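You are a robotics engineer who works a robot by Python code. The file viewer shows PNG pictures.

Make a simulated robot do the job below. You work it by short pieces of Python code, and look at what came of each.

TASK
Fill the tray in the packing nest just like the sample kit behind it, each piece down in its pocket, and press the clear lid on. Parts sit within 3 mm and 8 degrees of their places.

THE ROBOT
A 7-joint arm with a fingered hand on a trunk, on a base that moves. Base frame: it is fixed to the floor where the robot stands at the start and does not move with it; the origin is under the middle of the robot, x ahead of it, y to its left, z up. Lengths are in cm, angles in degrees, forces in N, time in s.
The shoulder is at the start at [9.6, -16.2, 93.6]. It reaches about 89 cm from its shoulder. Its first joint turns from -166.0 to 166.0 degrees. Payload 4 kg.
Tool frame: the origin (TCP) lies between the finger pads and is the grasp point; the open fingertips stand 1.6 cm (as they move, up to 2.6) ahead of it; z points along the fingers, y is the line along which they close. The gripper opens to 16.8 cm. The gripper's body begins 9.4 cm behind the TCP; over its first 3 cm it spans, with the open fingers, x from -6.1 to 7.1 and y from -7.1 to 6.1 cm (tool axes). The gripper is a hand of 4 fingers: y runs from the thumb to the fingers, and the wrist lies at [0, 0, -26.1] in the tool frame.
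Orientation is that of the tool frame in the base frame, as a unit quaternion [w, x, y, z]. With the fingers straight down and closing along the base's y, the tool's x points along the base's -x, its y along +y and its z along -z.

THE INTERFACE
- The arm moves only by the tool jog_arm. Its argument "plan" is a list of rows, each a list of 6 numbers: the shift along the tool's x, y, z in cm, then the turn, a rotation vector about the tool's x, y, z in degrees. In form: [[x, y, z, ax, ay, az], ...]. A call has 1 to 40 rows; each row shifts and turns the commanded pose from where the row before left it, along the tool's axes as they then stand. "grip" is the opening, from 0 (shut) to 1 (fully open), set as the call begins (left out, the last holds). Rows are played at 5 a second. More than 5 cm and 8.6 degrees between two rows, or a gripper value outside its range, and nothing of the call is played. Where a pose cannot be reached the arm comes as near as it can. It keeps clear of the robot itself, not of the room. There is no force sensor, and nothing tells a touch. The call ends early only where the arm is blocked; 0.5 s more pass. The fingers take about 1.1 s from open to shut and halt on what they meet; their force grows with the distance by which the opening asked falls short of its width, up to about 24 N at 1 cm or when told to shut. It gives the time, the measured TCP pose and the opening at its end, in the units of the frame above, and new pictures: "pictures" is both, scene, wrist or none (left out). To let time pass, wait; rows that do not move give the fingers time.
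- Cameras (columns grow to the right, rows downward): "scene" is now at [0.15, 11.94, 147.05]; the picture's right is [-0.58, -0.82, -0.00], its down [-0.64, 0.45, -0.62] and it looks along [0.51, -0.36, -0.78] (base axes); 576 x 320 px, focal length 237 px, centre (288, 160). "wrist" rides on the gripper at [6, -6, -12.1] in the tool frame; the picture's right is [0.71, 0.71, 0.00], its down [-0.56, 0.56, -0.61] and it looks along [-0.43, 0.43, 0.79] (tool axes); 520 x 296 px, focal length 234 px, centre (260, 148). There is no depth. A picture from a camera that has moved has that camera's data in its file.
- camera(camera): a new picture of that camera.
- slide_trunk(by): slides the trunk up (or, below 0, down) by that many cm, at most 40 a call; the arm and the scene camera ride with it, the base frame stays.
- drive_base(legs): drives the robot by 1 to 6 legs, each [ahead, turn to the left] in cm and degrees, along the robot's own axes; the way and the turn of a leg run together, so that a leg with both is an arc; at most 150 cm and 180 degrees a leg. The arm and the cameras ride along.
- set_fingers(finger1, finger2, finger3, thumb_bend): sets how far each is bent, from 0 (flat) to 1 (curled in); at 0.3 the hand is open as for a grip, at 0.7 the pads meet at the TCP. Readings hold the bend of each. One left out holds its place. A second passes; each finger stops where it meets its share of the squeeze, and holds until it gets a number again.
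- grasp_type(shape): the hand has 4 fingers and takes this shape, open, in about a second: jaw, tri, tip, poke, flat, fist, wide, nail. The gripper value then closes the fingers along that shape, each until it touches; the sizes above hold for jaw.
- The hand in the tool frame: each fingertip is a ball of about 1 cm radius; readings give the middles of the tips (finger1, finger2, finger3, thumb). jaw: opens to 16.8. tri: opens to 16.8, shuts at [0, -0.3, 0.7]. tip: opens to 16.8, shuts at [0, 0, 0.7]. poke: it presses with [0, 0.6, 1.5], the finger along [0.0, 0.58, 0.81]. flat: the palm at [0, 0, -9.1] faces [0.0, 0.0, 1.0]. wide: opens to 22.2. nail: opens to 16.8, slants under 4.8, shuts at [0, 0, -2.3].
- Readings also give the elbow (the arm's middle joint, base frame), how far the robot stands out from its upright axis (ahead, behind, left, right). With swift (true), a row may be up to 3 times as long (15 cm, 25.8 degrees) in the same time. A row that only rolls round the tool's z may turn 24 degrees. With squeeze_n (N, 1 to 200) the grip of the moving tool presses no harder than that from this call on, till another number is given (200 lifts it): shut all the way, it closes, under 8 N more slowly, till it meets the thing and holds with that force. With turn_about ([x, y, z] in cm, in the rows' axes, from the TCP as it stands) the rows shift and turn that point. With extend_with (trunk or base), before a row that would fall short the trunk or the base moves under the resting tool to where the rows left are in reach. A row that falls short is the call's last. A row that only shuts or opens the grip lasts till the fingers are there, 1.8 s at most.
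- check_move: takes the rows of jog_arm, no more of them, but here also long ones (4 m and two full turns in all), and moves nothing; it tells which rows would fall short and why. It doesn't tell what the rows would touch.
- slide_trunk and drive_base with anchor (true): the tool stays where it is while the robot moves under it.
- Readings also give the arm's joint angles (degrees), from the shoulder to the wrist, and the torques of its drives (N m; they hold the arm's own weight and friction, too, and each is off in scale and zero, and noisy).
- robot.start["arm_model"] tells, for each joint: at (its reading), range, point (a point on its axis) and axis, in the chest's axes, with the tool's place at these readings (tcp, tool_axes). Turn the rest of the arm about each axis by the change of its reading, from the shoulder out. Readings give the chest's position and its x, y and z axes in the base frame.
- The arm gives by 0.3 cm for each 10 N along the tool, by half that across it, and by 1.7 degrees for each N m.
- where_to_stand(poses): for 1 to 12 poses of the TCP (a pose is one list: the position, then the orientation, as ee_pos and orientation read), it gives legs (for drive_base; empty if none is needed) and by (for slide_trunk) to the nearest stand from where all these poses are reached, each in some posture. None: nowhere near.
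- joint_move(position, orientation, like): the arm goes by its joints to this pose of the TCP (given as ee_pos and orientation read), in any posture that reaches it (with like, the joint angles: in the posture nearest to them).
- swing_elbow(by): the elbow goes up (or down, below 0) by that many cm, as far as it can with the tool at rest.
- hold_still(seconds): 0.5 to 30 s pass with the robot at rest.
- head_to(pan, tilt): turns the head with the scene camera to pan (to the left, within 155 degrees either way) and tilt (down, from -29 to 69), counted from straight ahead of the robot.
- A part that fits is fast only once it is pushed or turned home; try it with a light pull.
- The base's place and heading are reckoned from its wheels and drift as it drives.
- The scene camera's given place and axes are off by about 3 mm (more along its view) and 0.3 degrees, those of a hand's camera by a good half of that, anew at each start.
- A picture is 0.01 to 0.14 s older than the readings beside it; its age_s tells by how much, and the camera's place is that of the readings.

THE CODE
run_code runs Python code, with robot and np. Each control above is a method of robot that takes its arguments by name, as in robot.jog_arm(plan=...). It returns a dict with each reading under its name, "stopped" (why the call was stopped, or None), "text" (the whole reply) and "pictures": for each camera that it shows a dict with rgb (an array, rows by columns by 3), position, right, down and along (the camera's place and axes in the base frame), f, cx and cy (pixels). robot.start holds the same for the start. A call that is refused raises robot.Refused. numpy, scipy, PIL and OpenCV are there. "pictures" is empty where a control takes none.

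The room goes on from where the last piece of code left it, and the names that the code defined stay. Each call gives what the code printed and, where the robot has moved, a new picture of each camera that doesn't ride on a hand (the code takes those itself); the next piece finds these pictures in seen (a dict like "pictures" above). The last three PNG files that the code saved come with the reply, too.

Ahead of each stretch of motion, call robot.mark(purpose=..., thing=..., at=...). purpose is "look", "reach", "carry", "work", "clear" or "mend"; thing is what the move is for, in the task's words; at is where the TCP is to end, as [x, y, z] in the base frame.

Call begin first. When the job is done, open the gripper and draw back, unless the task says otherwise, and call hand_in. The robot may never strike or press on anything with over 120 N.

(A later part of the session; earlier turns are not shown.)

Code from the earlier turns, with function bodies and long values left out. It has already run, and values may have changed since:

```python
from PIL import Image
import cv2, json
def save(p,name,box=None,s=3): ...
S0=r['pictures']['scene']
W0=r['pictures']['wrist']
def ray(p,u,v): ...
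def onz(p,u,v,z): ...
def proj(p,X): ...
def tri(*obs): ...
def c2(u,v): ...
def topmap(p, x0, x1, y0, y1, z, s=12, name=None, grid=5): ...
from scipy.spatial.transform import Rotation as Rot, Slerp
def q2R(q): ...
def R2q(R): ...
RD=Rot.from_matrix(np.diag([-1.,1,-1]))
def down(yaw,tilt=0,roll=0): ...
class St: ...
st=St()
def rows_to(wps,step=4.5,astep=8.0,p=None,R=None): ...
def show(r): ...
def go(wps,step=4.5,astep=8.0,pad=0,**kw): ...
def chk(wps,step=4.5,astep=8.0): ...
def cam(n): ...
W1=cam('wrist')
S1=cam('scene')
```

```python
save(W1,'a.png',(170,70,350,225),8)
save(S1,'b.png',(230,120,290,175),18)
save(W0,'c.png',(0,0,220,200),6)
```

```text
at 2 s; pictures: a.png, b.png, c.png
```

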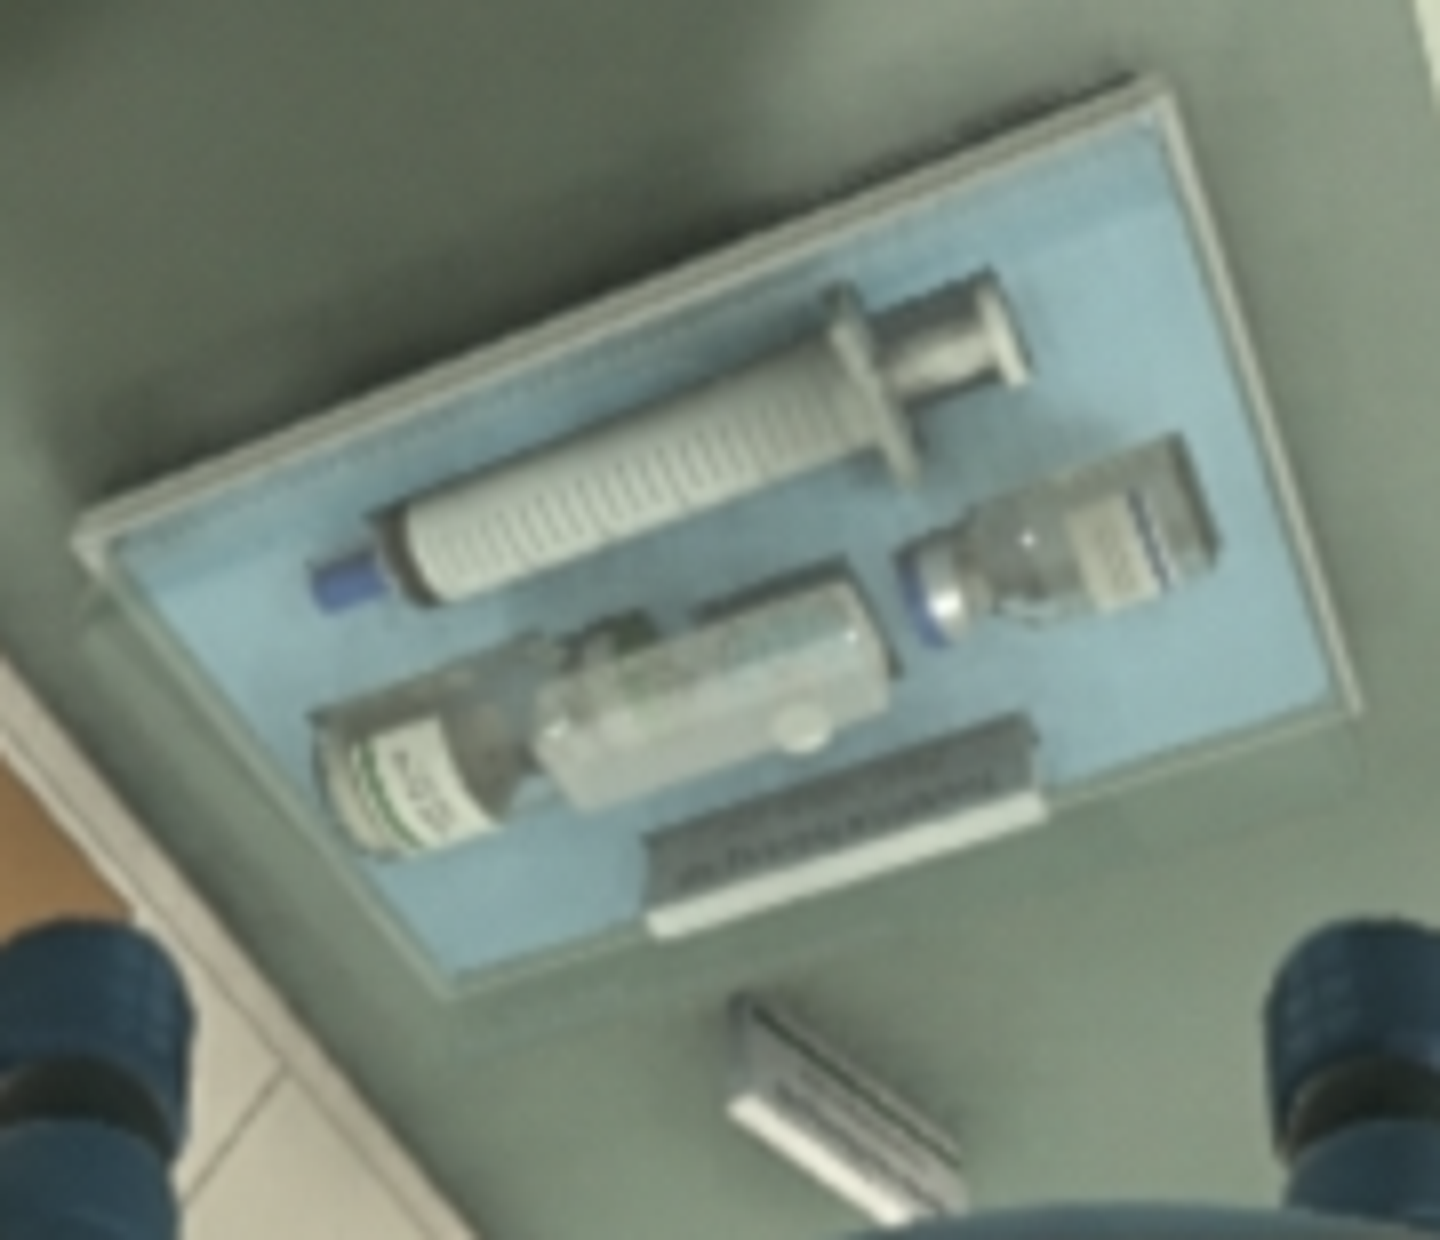

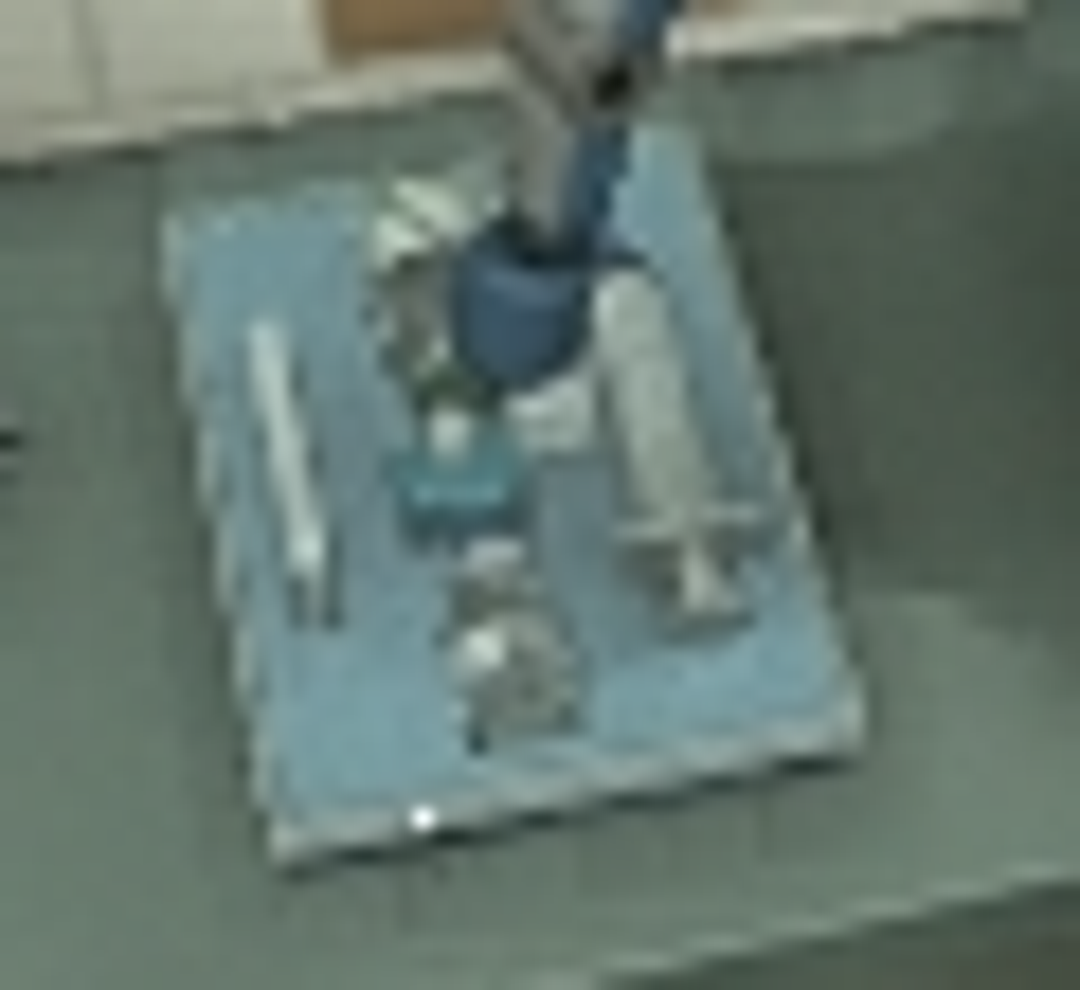

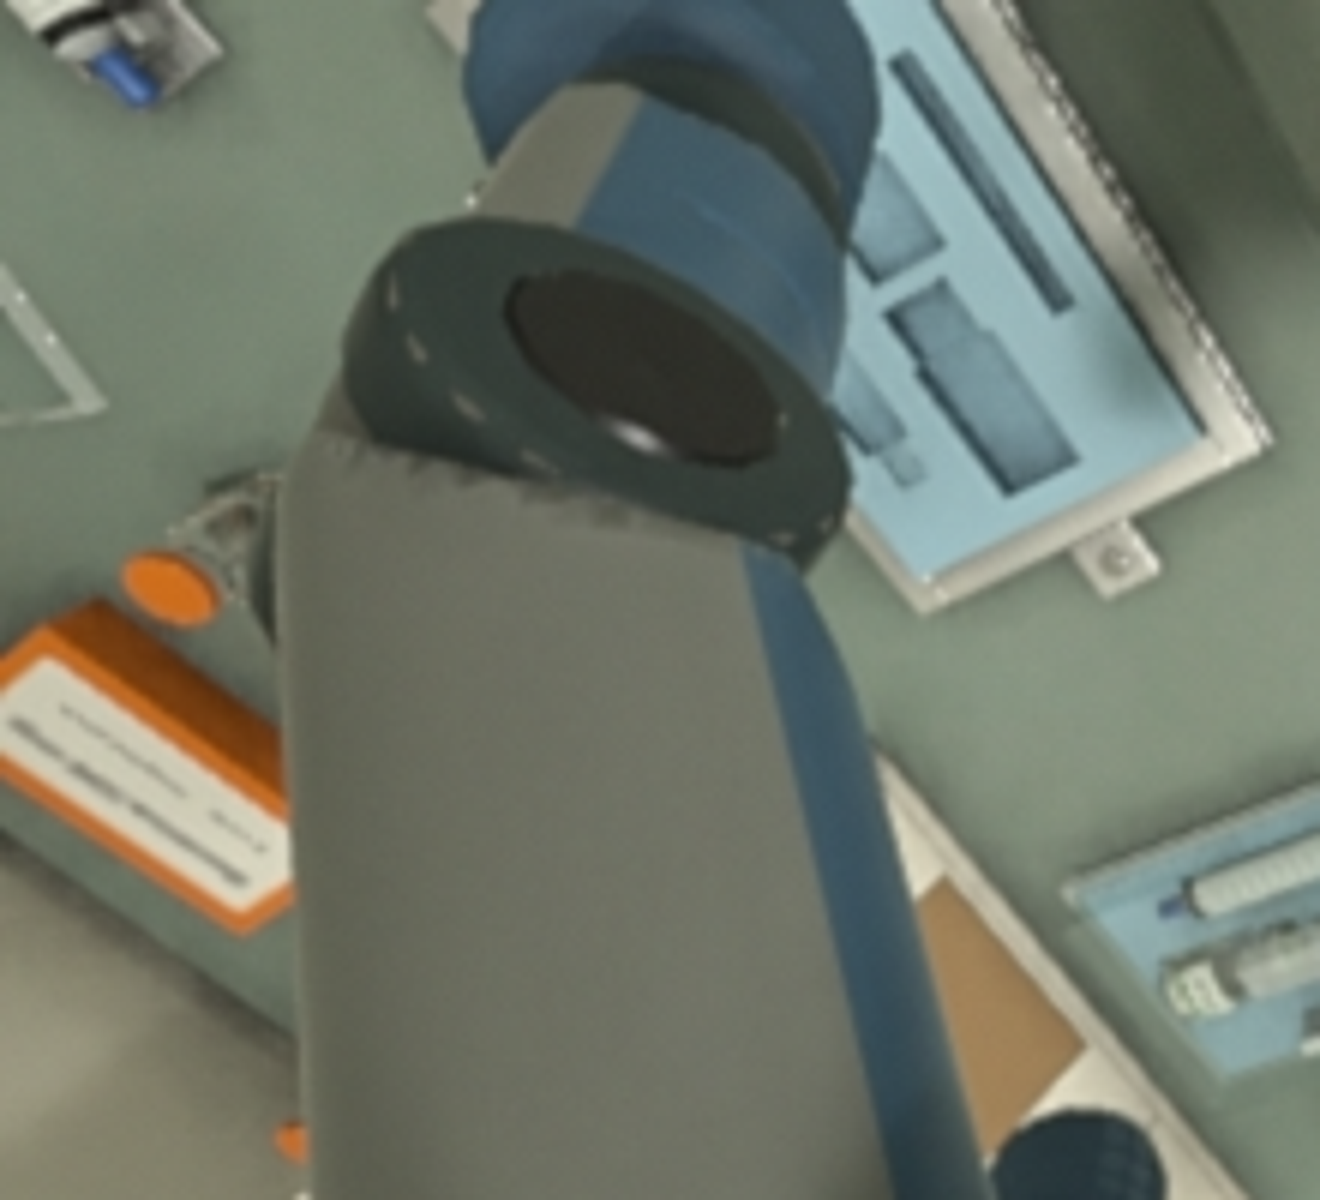

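```python
print(st.last['stands out'],st.last['robot x, y, heading'],st.last['chest position'])
T=[([42,-46,102],down(-95))]
chk(T)
robot.mark(purpose='look',thing='kit pieces at the right end of the table',at=[42,-46,102])
r=go(T)
W2=cam('wrist');S2=cam('scene')
save(W2,'a.png',None,3); save(S2,'b.png',(250,40,450,190),7)
```

```text
[58.7, 25.5, 26.7, 30.2] [-0.15, 0.2, 0.0] [-0.1, -0.03, 101.55]
12 every row is in reach
fingertips at the last pose, as now bent (base frame): [[42.9, -36.5, 101.3], [51.3, -46.6, 101.3], [41.3, -55.1, 101.3], [32.8, -45.0, 101.3]]
t 4.8 pos [42.04, -45.86, 101.92] dpos [ 0.04  0.14 -0.08] drot [ 0.2 -0.   0.1] gap 16.81 stopped None
  joints [64.0, -17.6, 23.3, 66.2, 4.6, 90.6, -46.0] tq [-0.07, 1.32, -16.77, -6.43, -0.05, 0.01, 0.04] tips [[9.34, -0.02, 0.65], [0.02, 9.29, 0.69], [-9.33, 0.01, 0.73], [-0.02, -9.34, 0.69]] bend [0.3, 0.3, 0.3, 0.3]
at 5 s; pictures: scene, a.png, b.png
```

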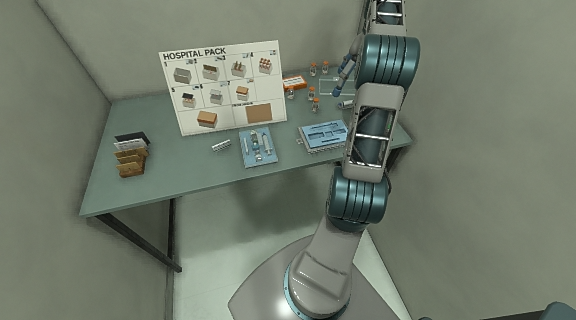

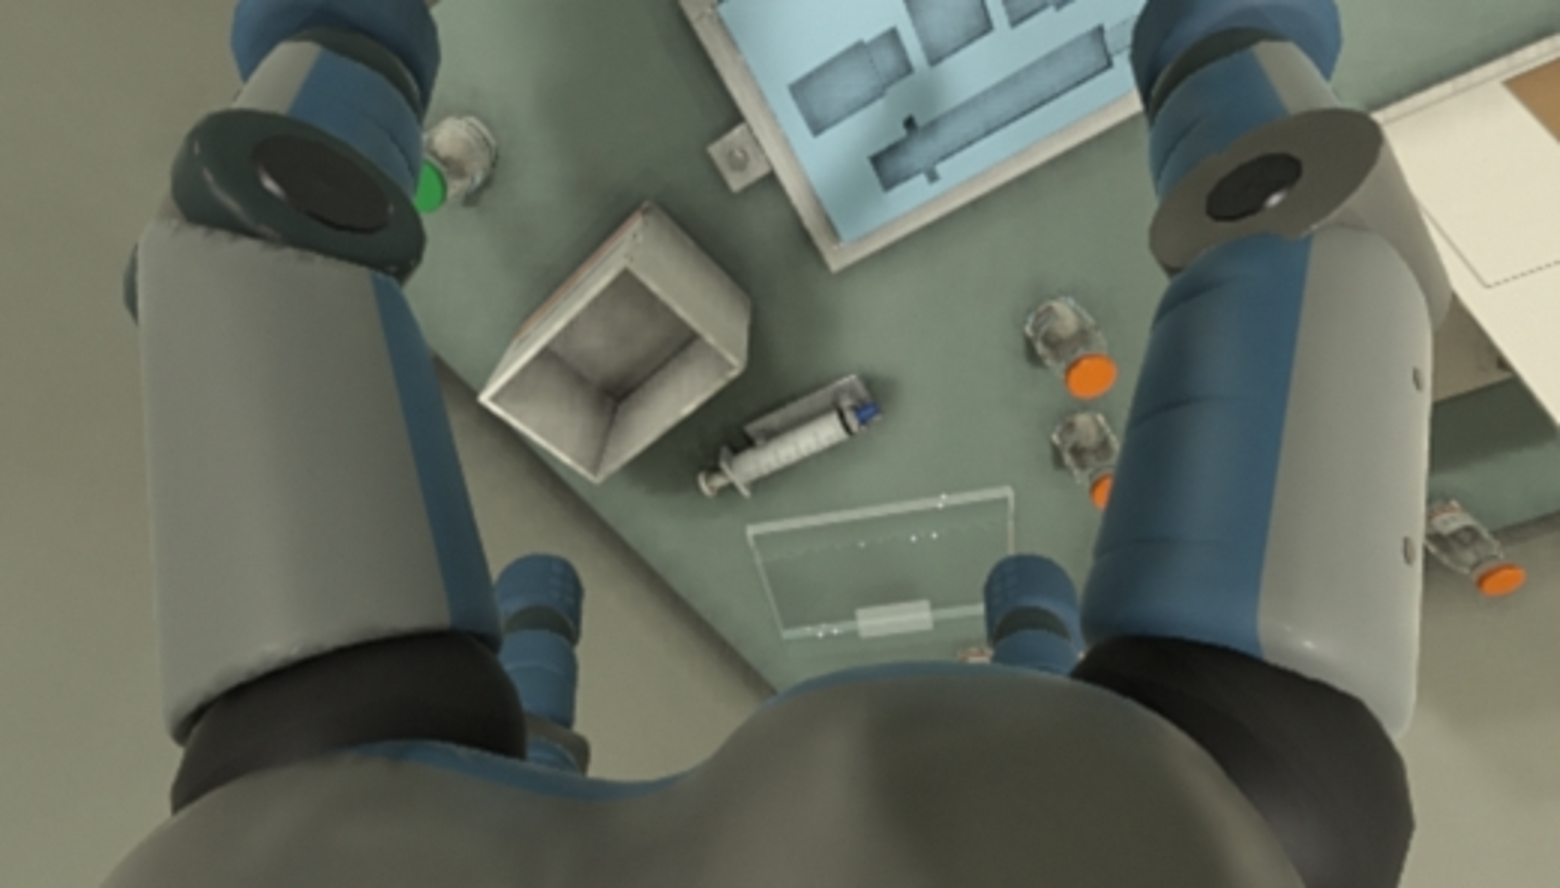

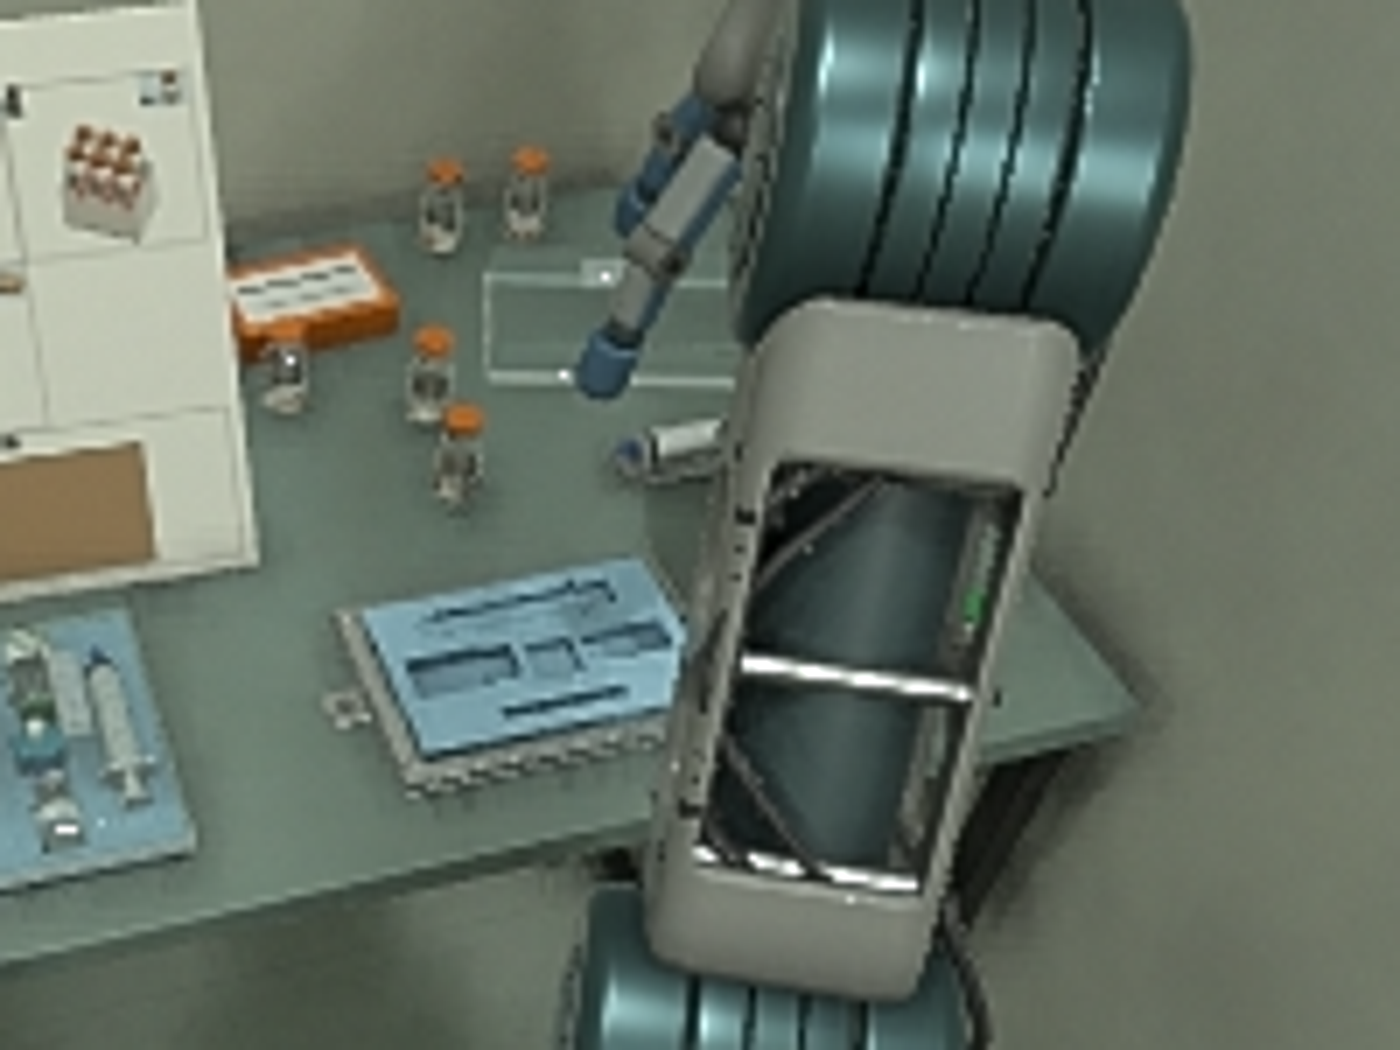

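```python
save(S2,'a.png',(70,30,250,230),7)
save(W2,'b.png',(420,0,520,296),5)
def tf(X):
    X=np.array(X); a=np.radians(-20); return np.array([X[0]*np.cos(a)+X[1]*np.sin(a),-X[0]*np.sin(a)+X[1]*np.cos(a),*X[2:]]).round(1)
for n,uv in [('FL',(112,101)),('NL',(80,215)),('NR',(412,141)),('back',(160,94)),('backR',(335,67)),('posterBL',(182,136)),('posterBR',(287,121))]:
    X=onz(S2,*uv,80);print(n,X.round(1),tf(X))
for z in (100,105,110,115):
    print(z,tf(onz(S2,158.5,52,z)),tf(onz(S2,278,40,z)))
for z in (15,25,35): print(z,[onz(S2,*uv,z).round(1) for uv in [(228,305),(300,238),(400,315)]])
```

```text
FL [116.7  26.3  80. ] [100.7  64.7  80. ]
NL [62.6 45.5 80. ] [43.3 64.1 80. ]
NR [ 23.4 -63.1  80. ] [ 43.5 -51.3  80. ]
back [109.5   7.2  80. ] [100.4  44.2  80. ]
backR [ 79.8 -74.7  80. ] [100.6 -42.9  80. ]
posterBL [77.3  8.3 80. ] [69.7 34.2 80. ]
posterBR [ 60.5 -30.3  80. ] [67.2 -7.8 80. ]
100 [ 98.1  36.5 100. ] [ 95.4 -11.6 100. ]
105 [ 87.3  33.9 105. ] [ 84.9  -9.1 105. ]
110 [ 76.4  31.2 110. ] [ 74.3  -6.7 110. ]
115 [ 65.6  28.5 115. ] [ 63.8  -4.3 115. ]
15 [array([29.7, 26.3, 15. ]), array([ 35.6, -21.5,  15. ]), array([-20.6, -37.7,  15. ])]
25 [array([27.4, 25.2, 25. ]), array([ 32.9, -19. ,  25. ]), array([-19. , -33.9,  25. ])]
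35 [array([25.2, 24.1, 35. ]), array([ 30.2, -16.4,  35. ]), array([-17.5, -30.2,  35. ])]
at 5 s; pictures: a.png, b.png
```

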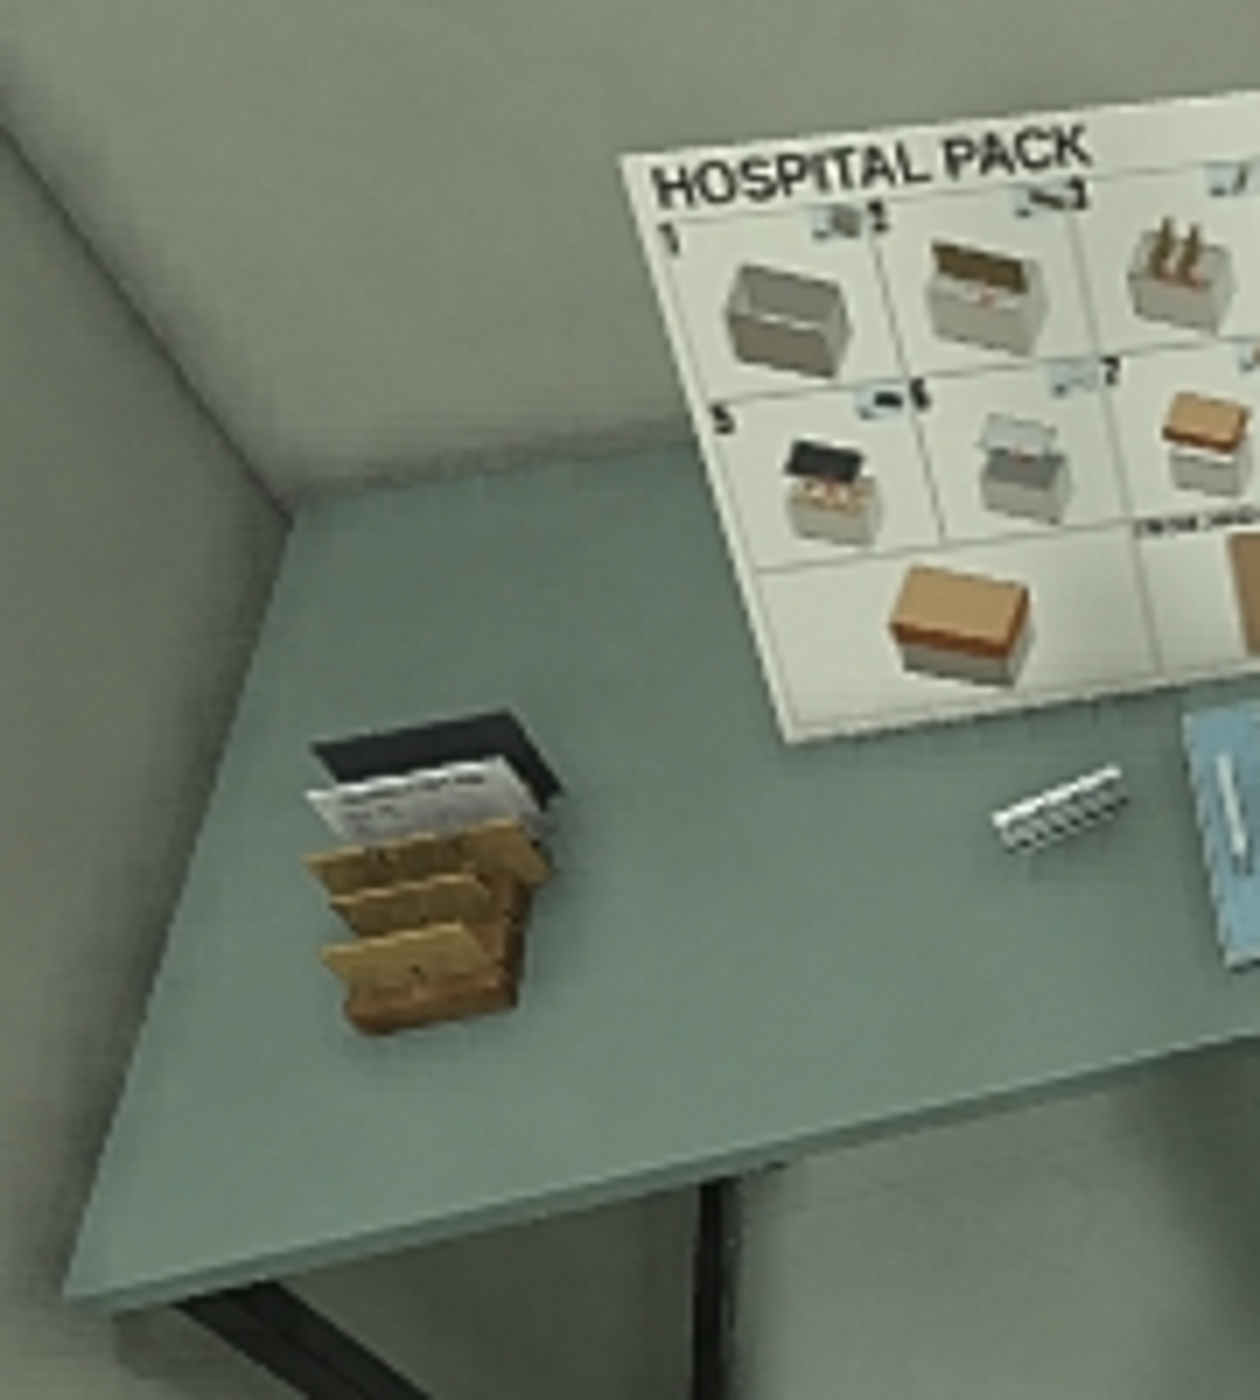

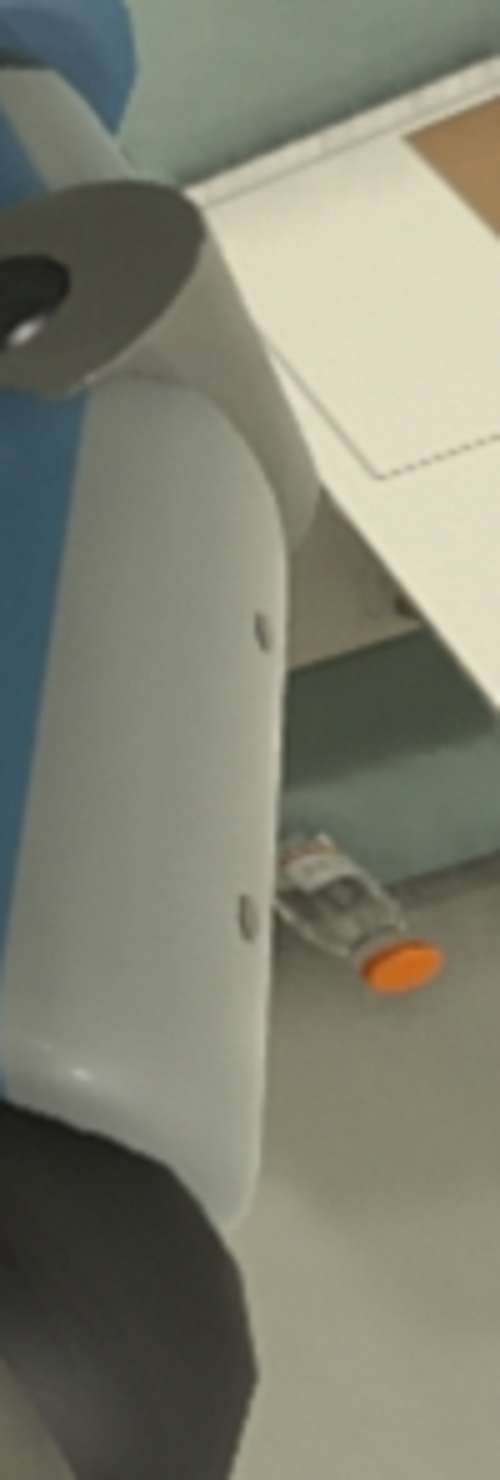

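```python
robot.mark(purpose='look',thing='blue vial and adapter',at=st.p.tolist())
r=robot.head_to(pan=155,tilt=35); show(r)
S3=r['pictures']['scene']; save(S3,'a.png',None,2.5)
```

```text
t 8.0 pos [41.91, -45.99, 101.98] dpos [-0.09  0.01 -0.02] drot [0.  0.  0.2] gap 16.81 stopped None
  joints [63.8, -17.3, 23.1, 66.7, 4.2, 90.2, -45.9] tq [-0.27, 0.14, -16.76, -6.52, -0.02, 0.03, 0.01] tips [[9.34, -0.02, 0.65], [0.02, 9.29, 0.69], [-9.33, 0.01, 0.73], [-0.02, -9.34, 0.69]] bend [0.3, 0.3, 0.3, 0.3]
at 8 s; pictures: scene, a.png
```

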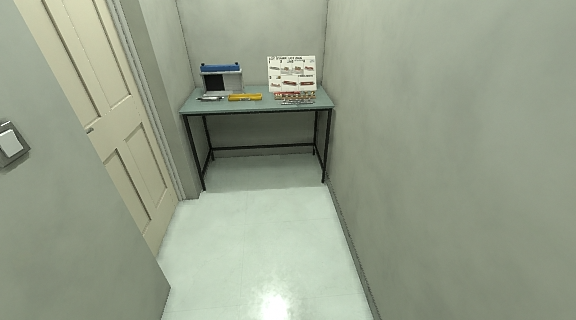

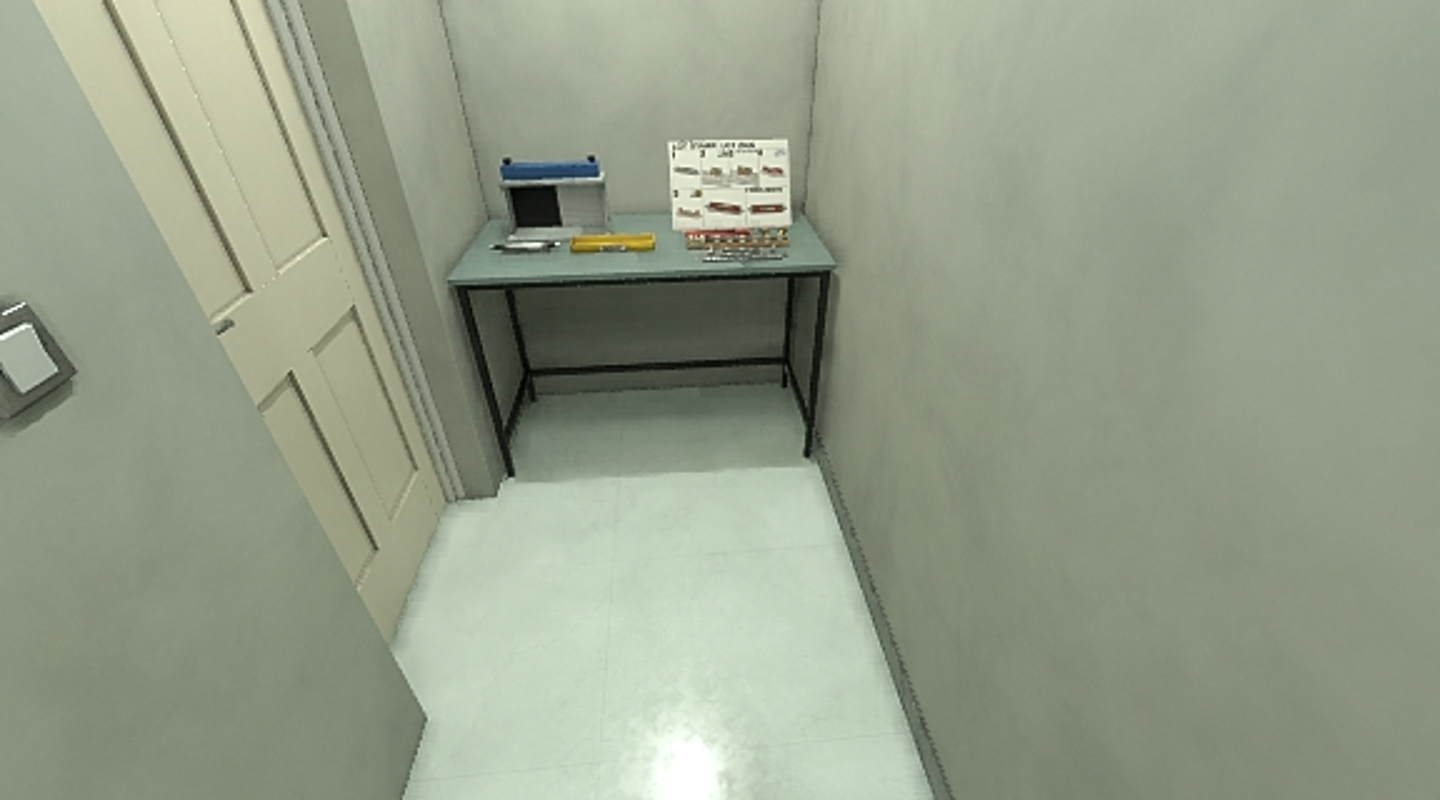

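```python
save(S3,'a.png',(175,50,340,120),9)
save(W2,'b.png',(130,100,380,240),6)
save(S0,'c.png',(335,75,400,150),16)
```

```text
at 8 s; pictures: a.png, b.png, c.png
```

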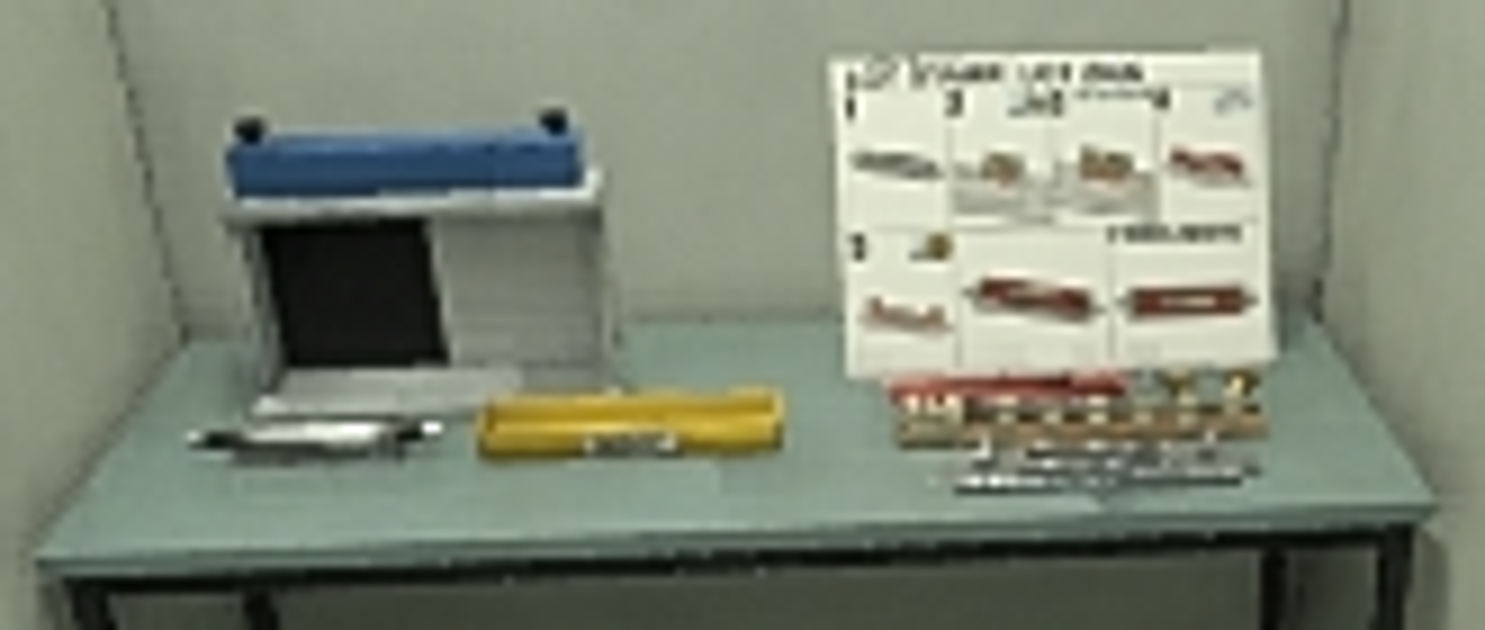

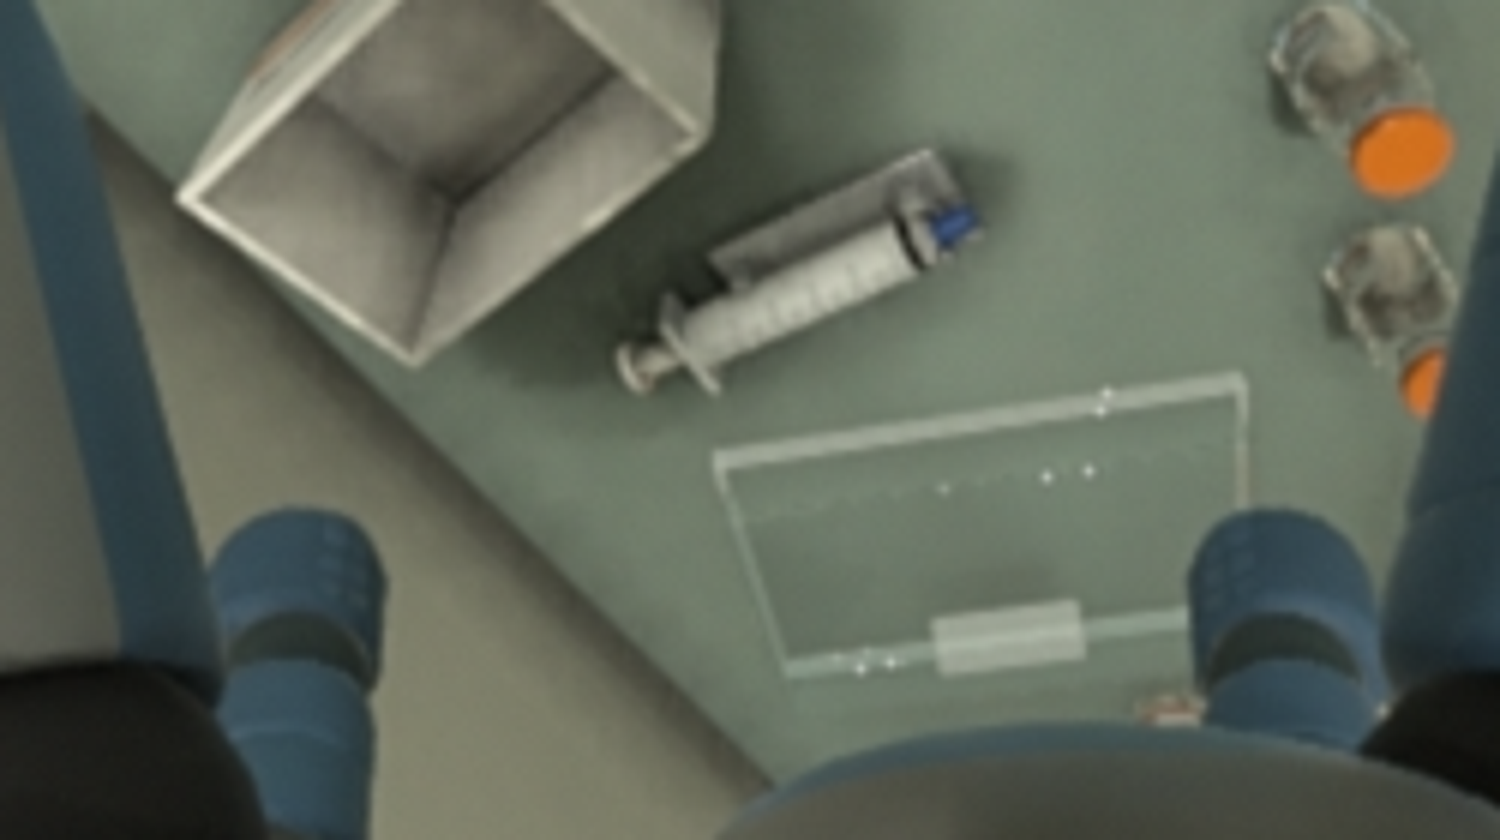

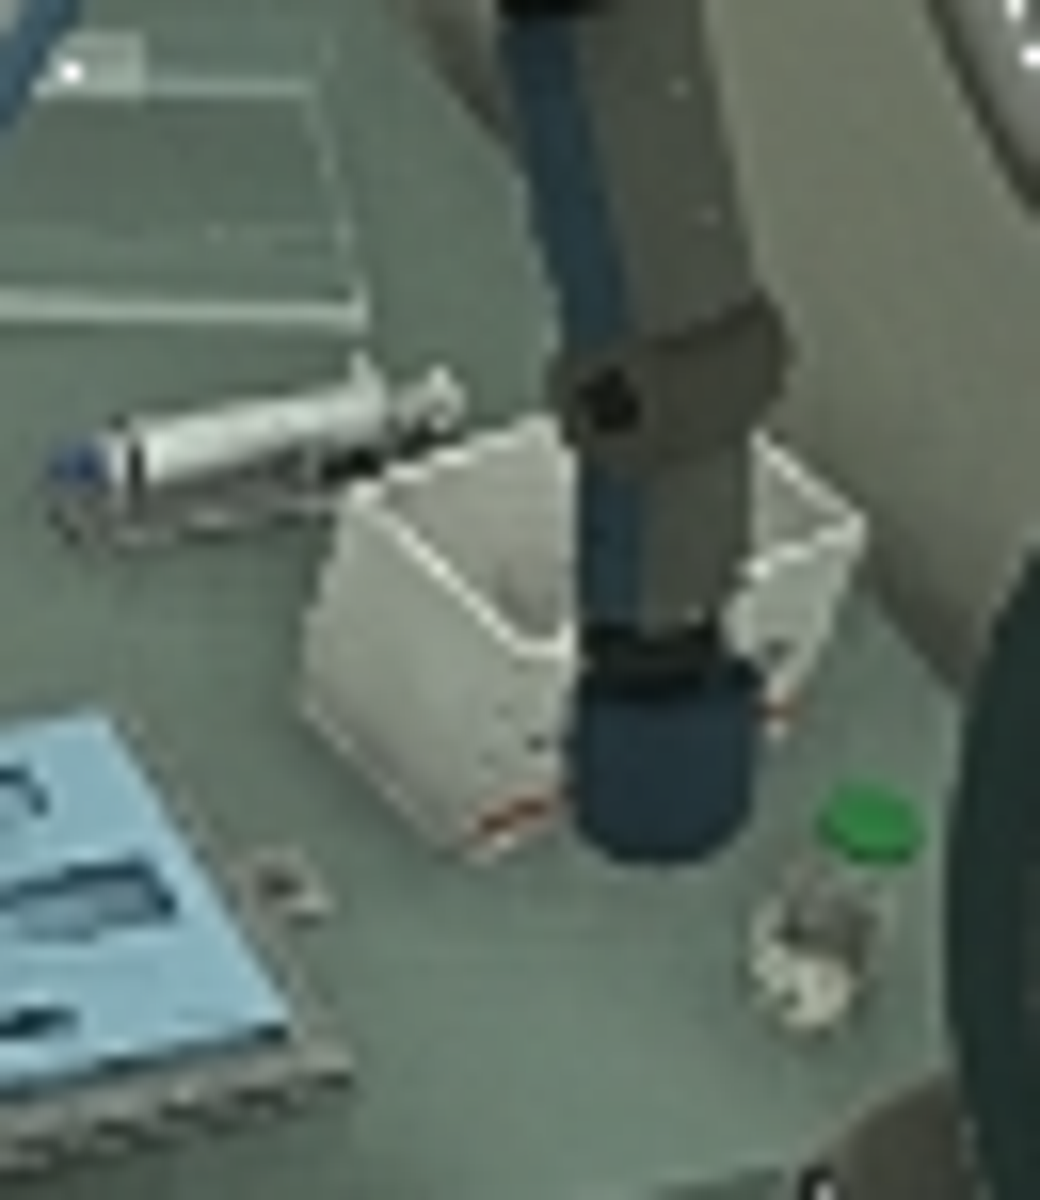

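```python
A20=np.radians(-20); EU=np.array([np.cos(A20),np.sin(A20),0]); EV=np.array([-np.sin(A20),np.cos(A20),0]); EZ=np.array([0,0,1.])
def uv(u,v,z): return u*EU+v*EV+z*EZ
def sync(r): st.p=np.array(r['ee_pos'],float); st.R=q2R(r['orientation'])
robot.mark(purpose='reach',thing='kit pieces (stand closer to the table)',at=[42,-46,107])
r=robot.head_to(pan=-15,tilt=56)
r=robot.slide_trunk(by=5); st.p=st.p+[0,0,5]; show(r)
r=robot.drive_base(legs=[[10,-60],[14,40]],anchor=True); show(r); print(r['text'])
S4=r['pictures']['scene']; save(S4,'a.png',None,2.5)
```

```text
t 12.2 pos [42.08, -45.88, 106.81] dpos [ 0.08  0.12 -0.19] drot [ 0.2 -0.   0.2] gap 16.81 stopped None
  joints [63.3, -16.0, 23.1, 66.4, 1.2, 90.6, -43.7] tq [-0.53, 0.38, -17.18, -6.69, 0.03, 0.1, -0.03] tips [[9.34, -0.02, 0.65], [0.02, 9.29, 0.69], [-9.33, 0.01, 0.73], [-0.02, -9.34, 0.69]] bend [0.3, 0.3, 0.3, 0.3]
t 26.1 pos [42.49, -45.48, 106.91] dpos [ 0.49  0.52 -0.09] drot [-0.1 -0.2  0.7] gap 16.81 stopped None
  joints [122.4, -123.5, 23.6, 66.3, 21.3, 89.8, -44.9] tq [-0.73, 0.72, -16.79, -6.08, -0.08, 0.01, -0.03] tips [[9.34, -0.02, 0.65], [0.02, 9.29, 0.69], [-9.33, 0.01, 0.73], [-0.02, -9.34, 0.69]] bend [0.3, 0.3, 0.3, 0.3]
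clock: 26.1
ee_pos: [42.49, -45.48, 106.91]
orientation: [0.002, 0.733, 0.68, 0.001]
finger_gap: 16.81
shape: jaw
bend: [0.3, 0.3, 0.3, 0.3]
fingertips: [[9.34, -0.02, 0.65], [0.02, 9.29, 0.69], [-9.33, 0.01, 0.73], [-0.02, -9.34, 0.69]]
joint angles: [122.4, -123.5, 23.6, 66.3, 21.3, 89.8, -44.9]
joint torques: [-0.73, 0.72, -16.79, -6.08, -0.08, 0.01, -0.03]
elbow: [18.67, -29.63, 129.44]
trunk travel left (down, up): [-55.3, 3.7]
robot x, y, heading: [15.96, -12.54, -29.1]
stands out: [49.1, 25.8, 26.7, 26.7]
chest position: [15.88, -12.44, 106.91]
chest axes: [[0.8737, -0.4864, 0.0002], [0.4864, 0.8737, -0.0001], [-0.0001, 0.0002, 1.0]]
head pan, tilt: [-15.0, 55.9]
cut short: leg 2
at 26 s; pictures: scene, a.png
```

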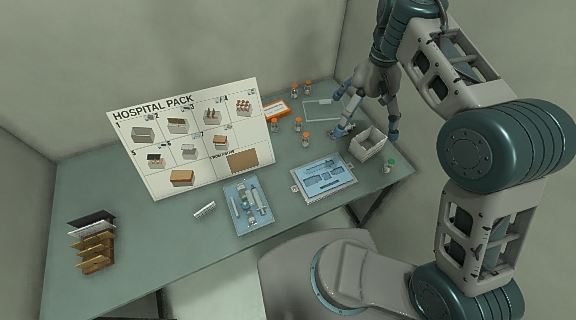

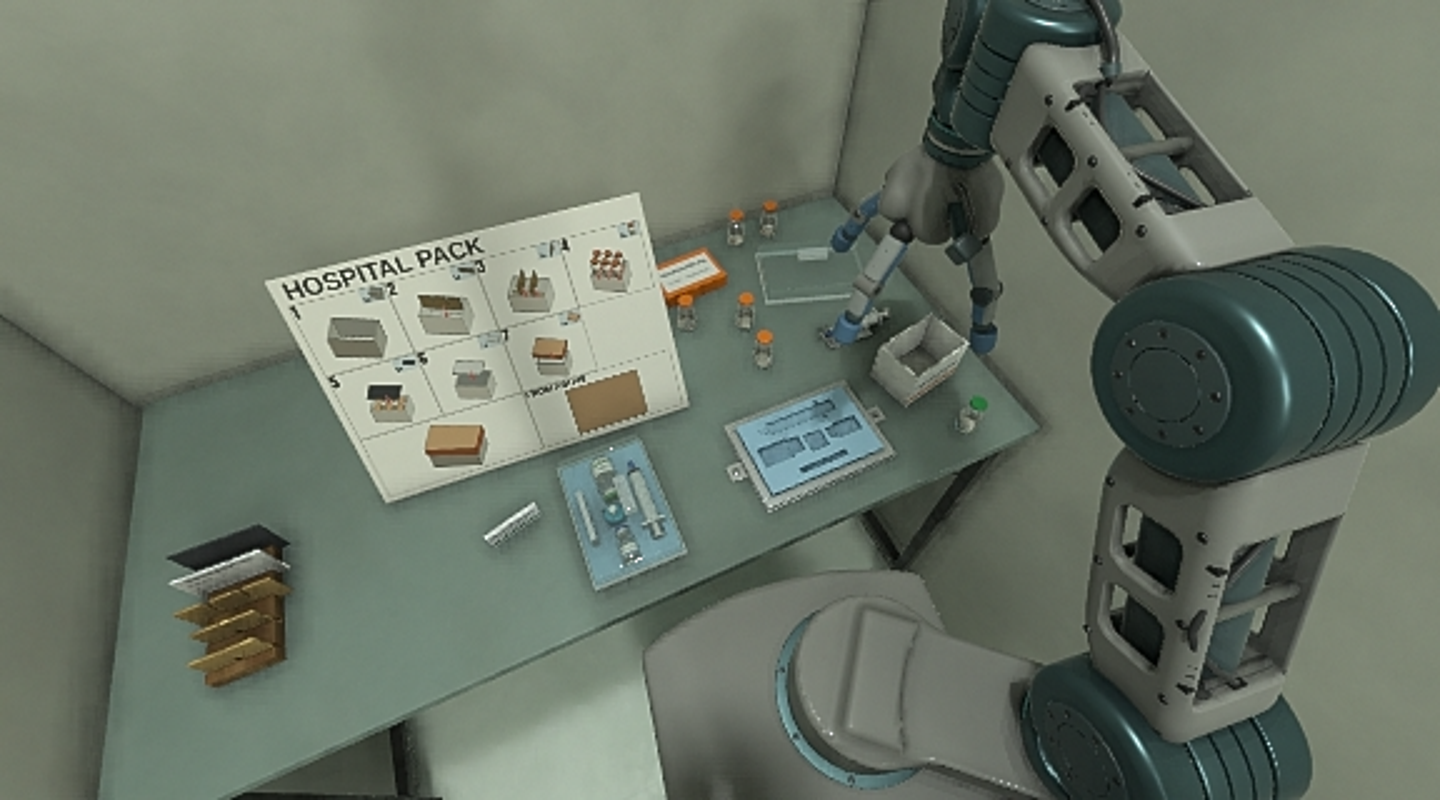

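```python
sync(r)
# hand-camera extrinsics from readings
def ext(W,pos,q):
    R=q2R(q); return R.inv().apply(W['position']-np.array(pos)),[R.inv().apply(W[k]) for k in('right','down','along')]
CE=ext(W0,robot.start['ee_pos'],robot.start['orientation']); print(CE)
def simcam(p,R):
    return dict(position=np.array(p)+R.apply(CE[0]),right=R.apply(CE[1][0]),down=R.apply(CE[1][1]),along=R.apply(CE[1][2]),f=234.,cx=260.,cy=148.)
def lean(az,ang,R): # lean the fingers toward azimuth az by ang
    ax=np.array([np.sin(np.radians(az)),-np.cos(np.radians(az)),0]); return Rot.from_rotvec(ax*ang,degrees=True)*R
Rl=lean(55,15,down(10)); P=uv(78,-24,98); print(P,Rl.apply([0,0,1]))
c=simcam(P,Rl); print(tf(c['position']))
for u in (75,85,100): print(u,[proj(c,uv(u,v,80)).round().tolist() for v in (-10,5,20,35,50)])
chk([(P,Rl)])
```

```text
(array([  6.01804795,  -5.98204805, -11.96      ]), [array([0.70911158, 0.70508319, 0.0016    ]), array([-0.55598009,  0.56051308, -0.6138    ]), array([-0.43373213,  0.43436833,  0.7895    ])])
[ 65.08754098 -49.23019408  98.        ] [ 0.14845251  0.21201215 -0.96592583]
[ 75.1 -34.9 107.4]
75 [[303.0, 100.0], [311.0, 155.0], [317.0, 189.0], [320.0, 211.0], [323.0, 227.0]]
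85 [[240.0, 112.0], [263.0, 162.0], [277.0, 193.0], [287.0, 214.0], [294.0, 230.0]]
100 [[159.0, 128.0], [198.0, 172.0], [224.0, 200.0], [241.0, 219.0], [254.0, 233.0]]
14 every row is in reach
fingertips at the last pose, as now bent (base frame): [[56.0, -50.6, 95.6], [63.3, -40.2, 99.0], [74.1, -47.8, 99.0], [66.8, -58.2, 95.6]]
at 26 s; pictures: scene
```

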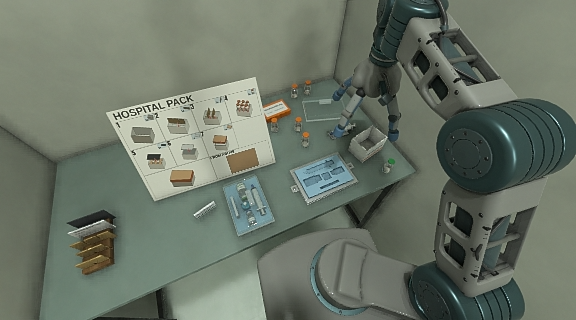

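```python
Rl=lean(58,25,down(13)); P=uv(78,-22,100)
chk([(P,Rl)])
robot.mark(purpose='look',thing='blue vial and adapter',at=P.tolist())
r=go([(P,Rl)])
W3=cam('wrist'); save(W3,'a.png',None,3); save(W3,'b.png',(140,40,380,240),6)
```

```text
14 every row is in reach
fingertips at the last pose, as now bent (base frame): [[57.1, -48.8, 96.6], [63.4, -38.7, 102.2], [74.5, -45.7, 102.2], [68.2, -55.8, 96.6]]
t 31.8 pos [65.54, -47.37, 100.11] dpos [-0.23 -0.02  0.11] drot [0.  0.3 0. ] gap 16.81 stopped None
  joints [40.2, -21.3, 33.9, 71.9, -72.1, 64.9, -82.1] tq [-0.29, -0.72, -18.27, -5.37, -0.36, -0.47, -0.03] tips [[9.34, -0.02, 0.65], [0.02, 9.29, 0.69], [-9.33, 0.01, 0.73], [-0.02, -9.34, 0.69]] bend [0.3, 0.3, 0.3, 0.3]
at 32 s; pictures: scene, a.png, b.png
```

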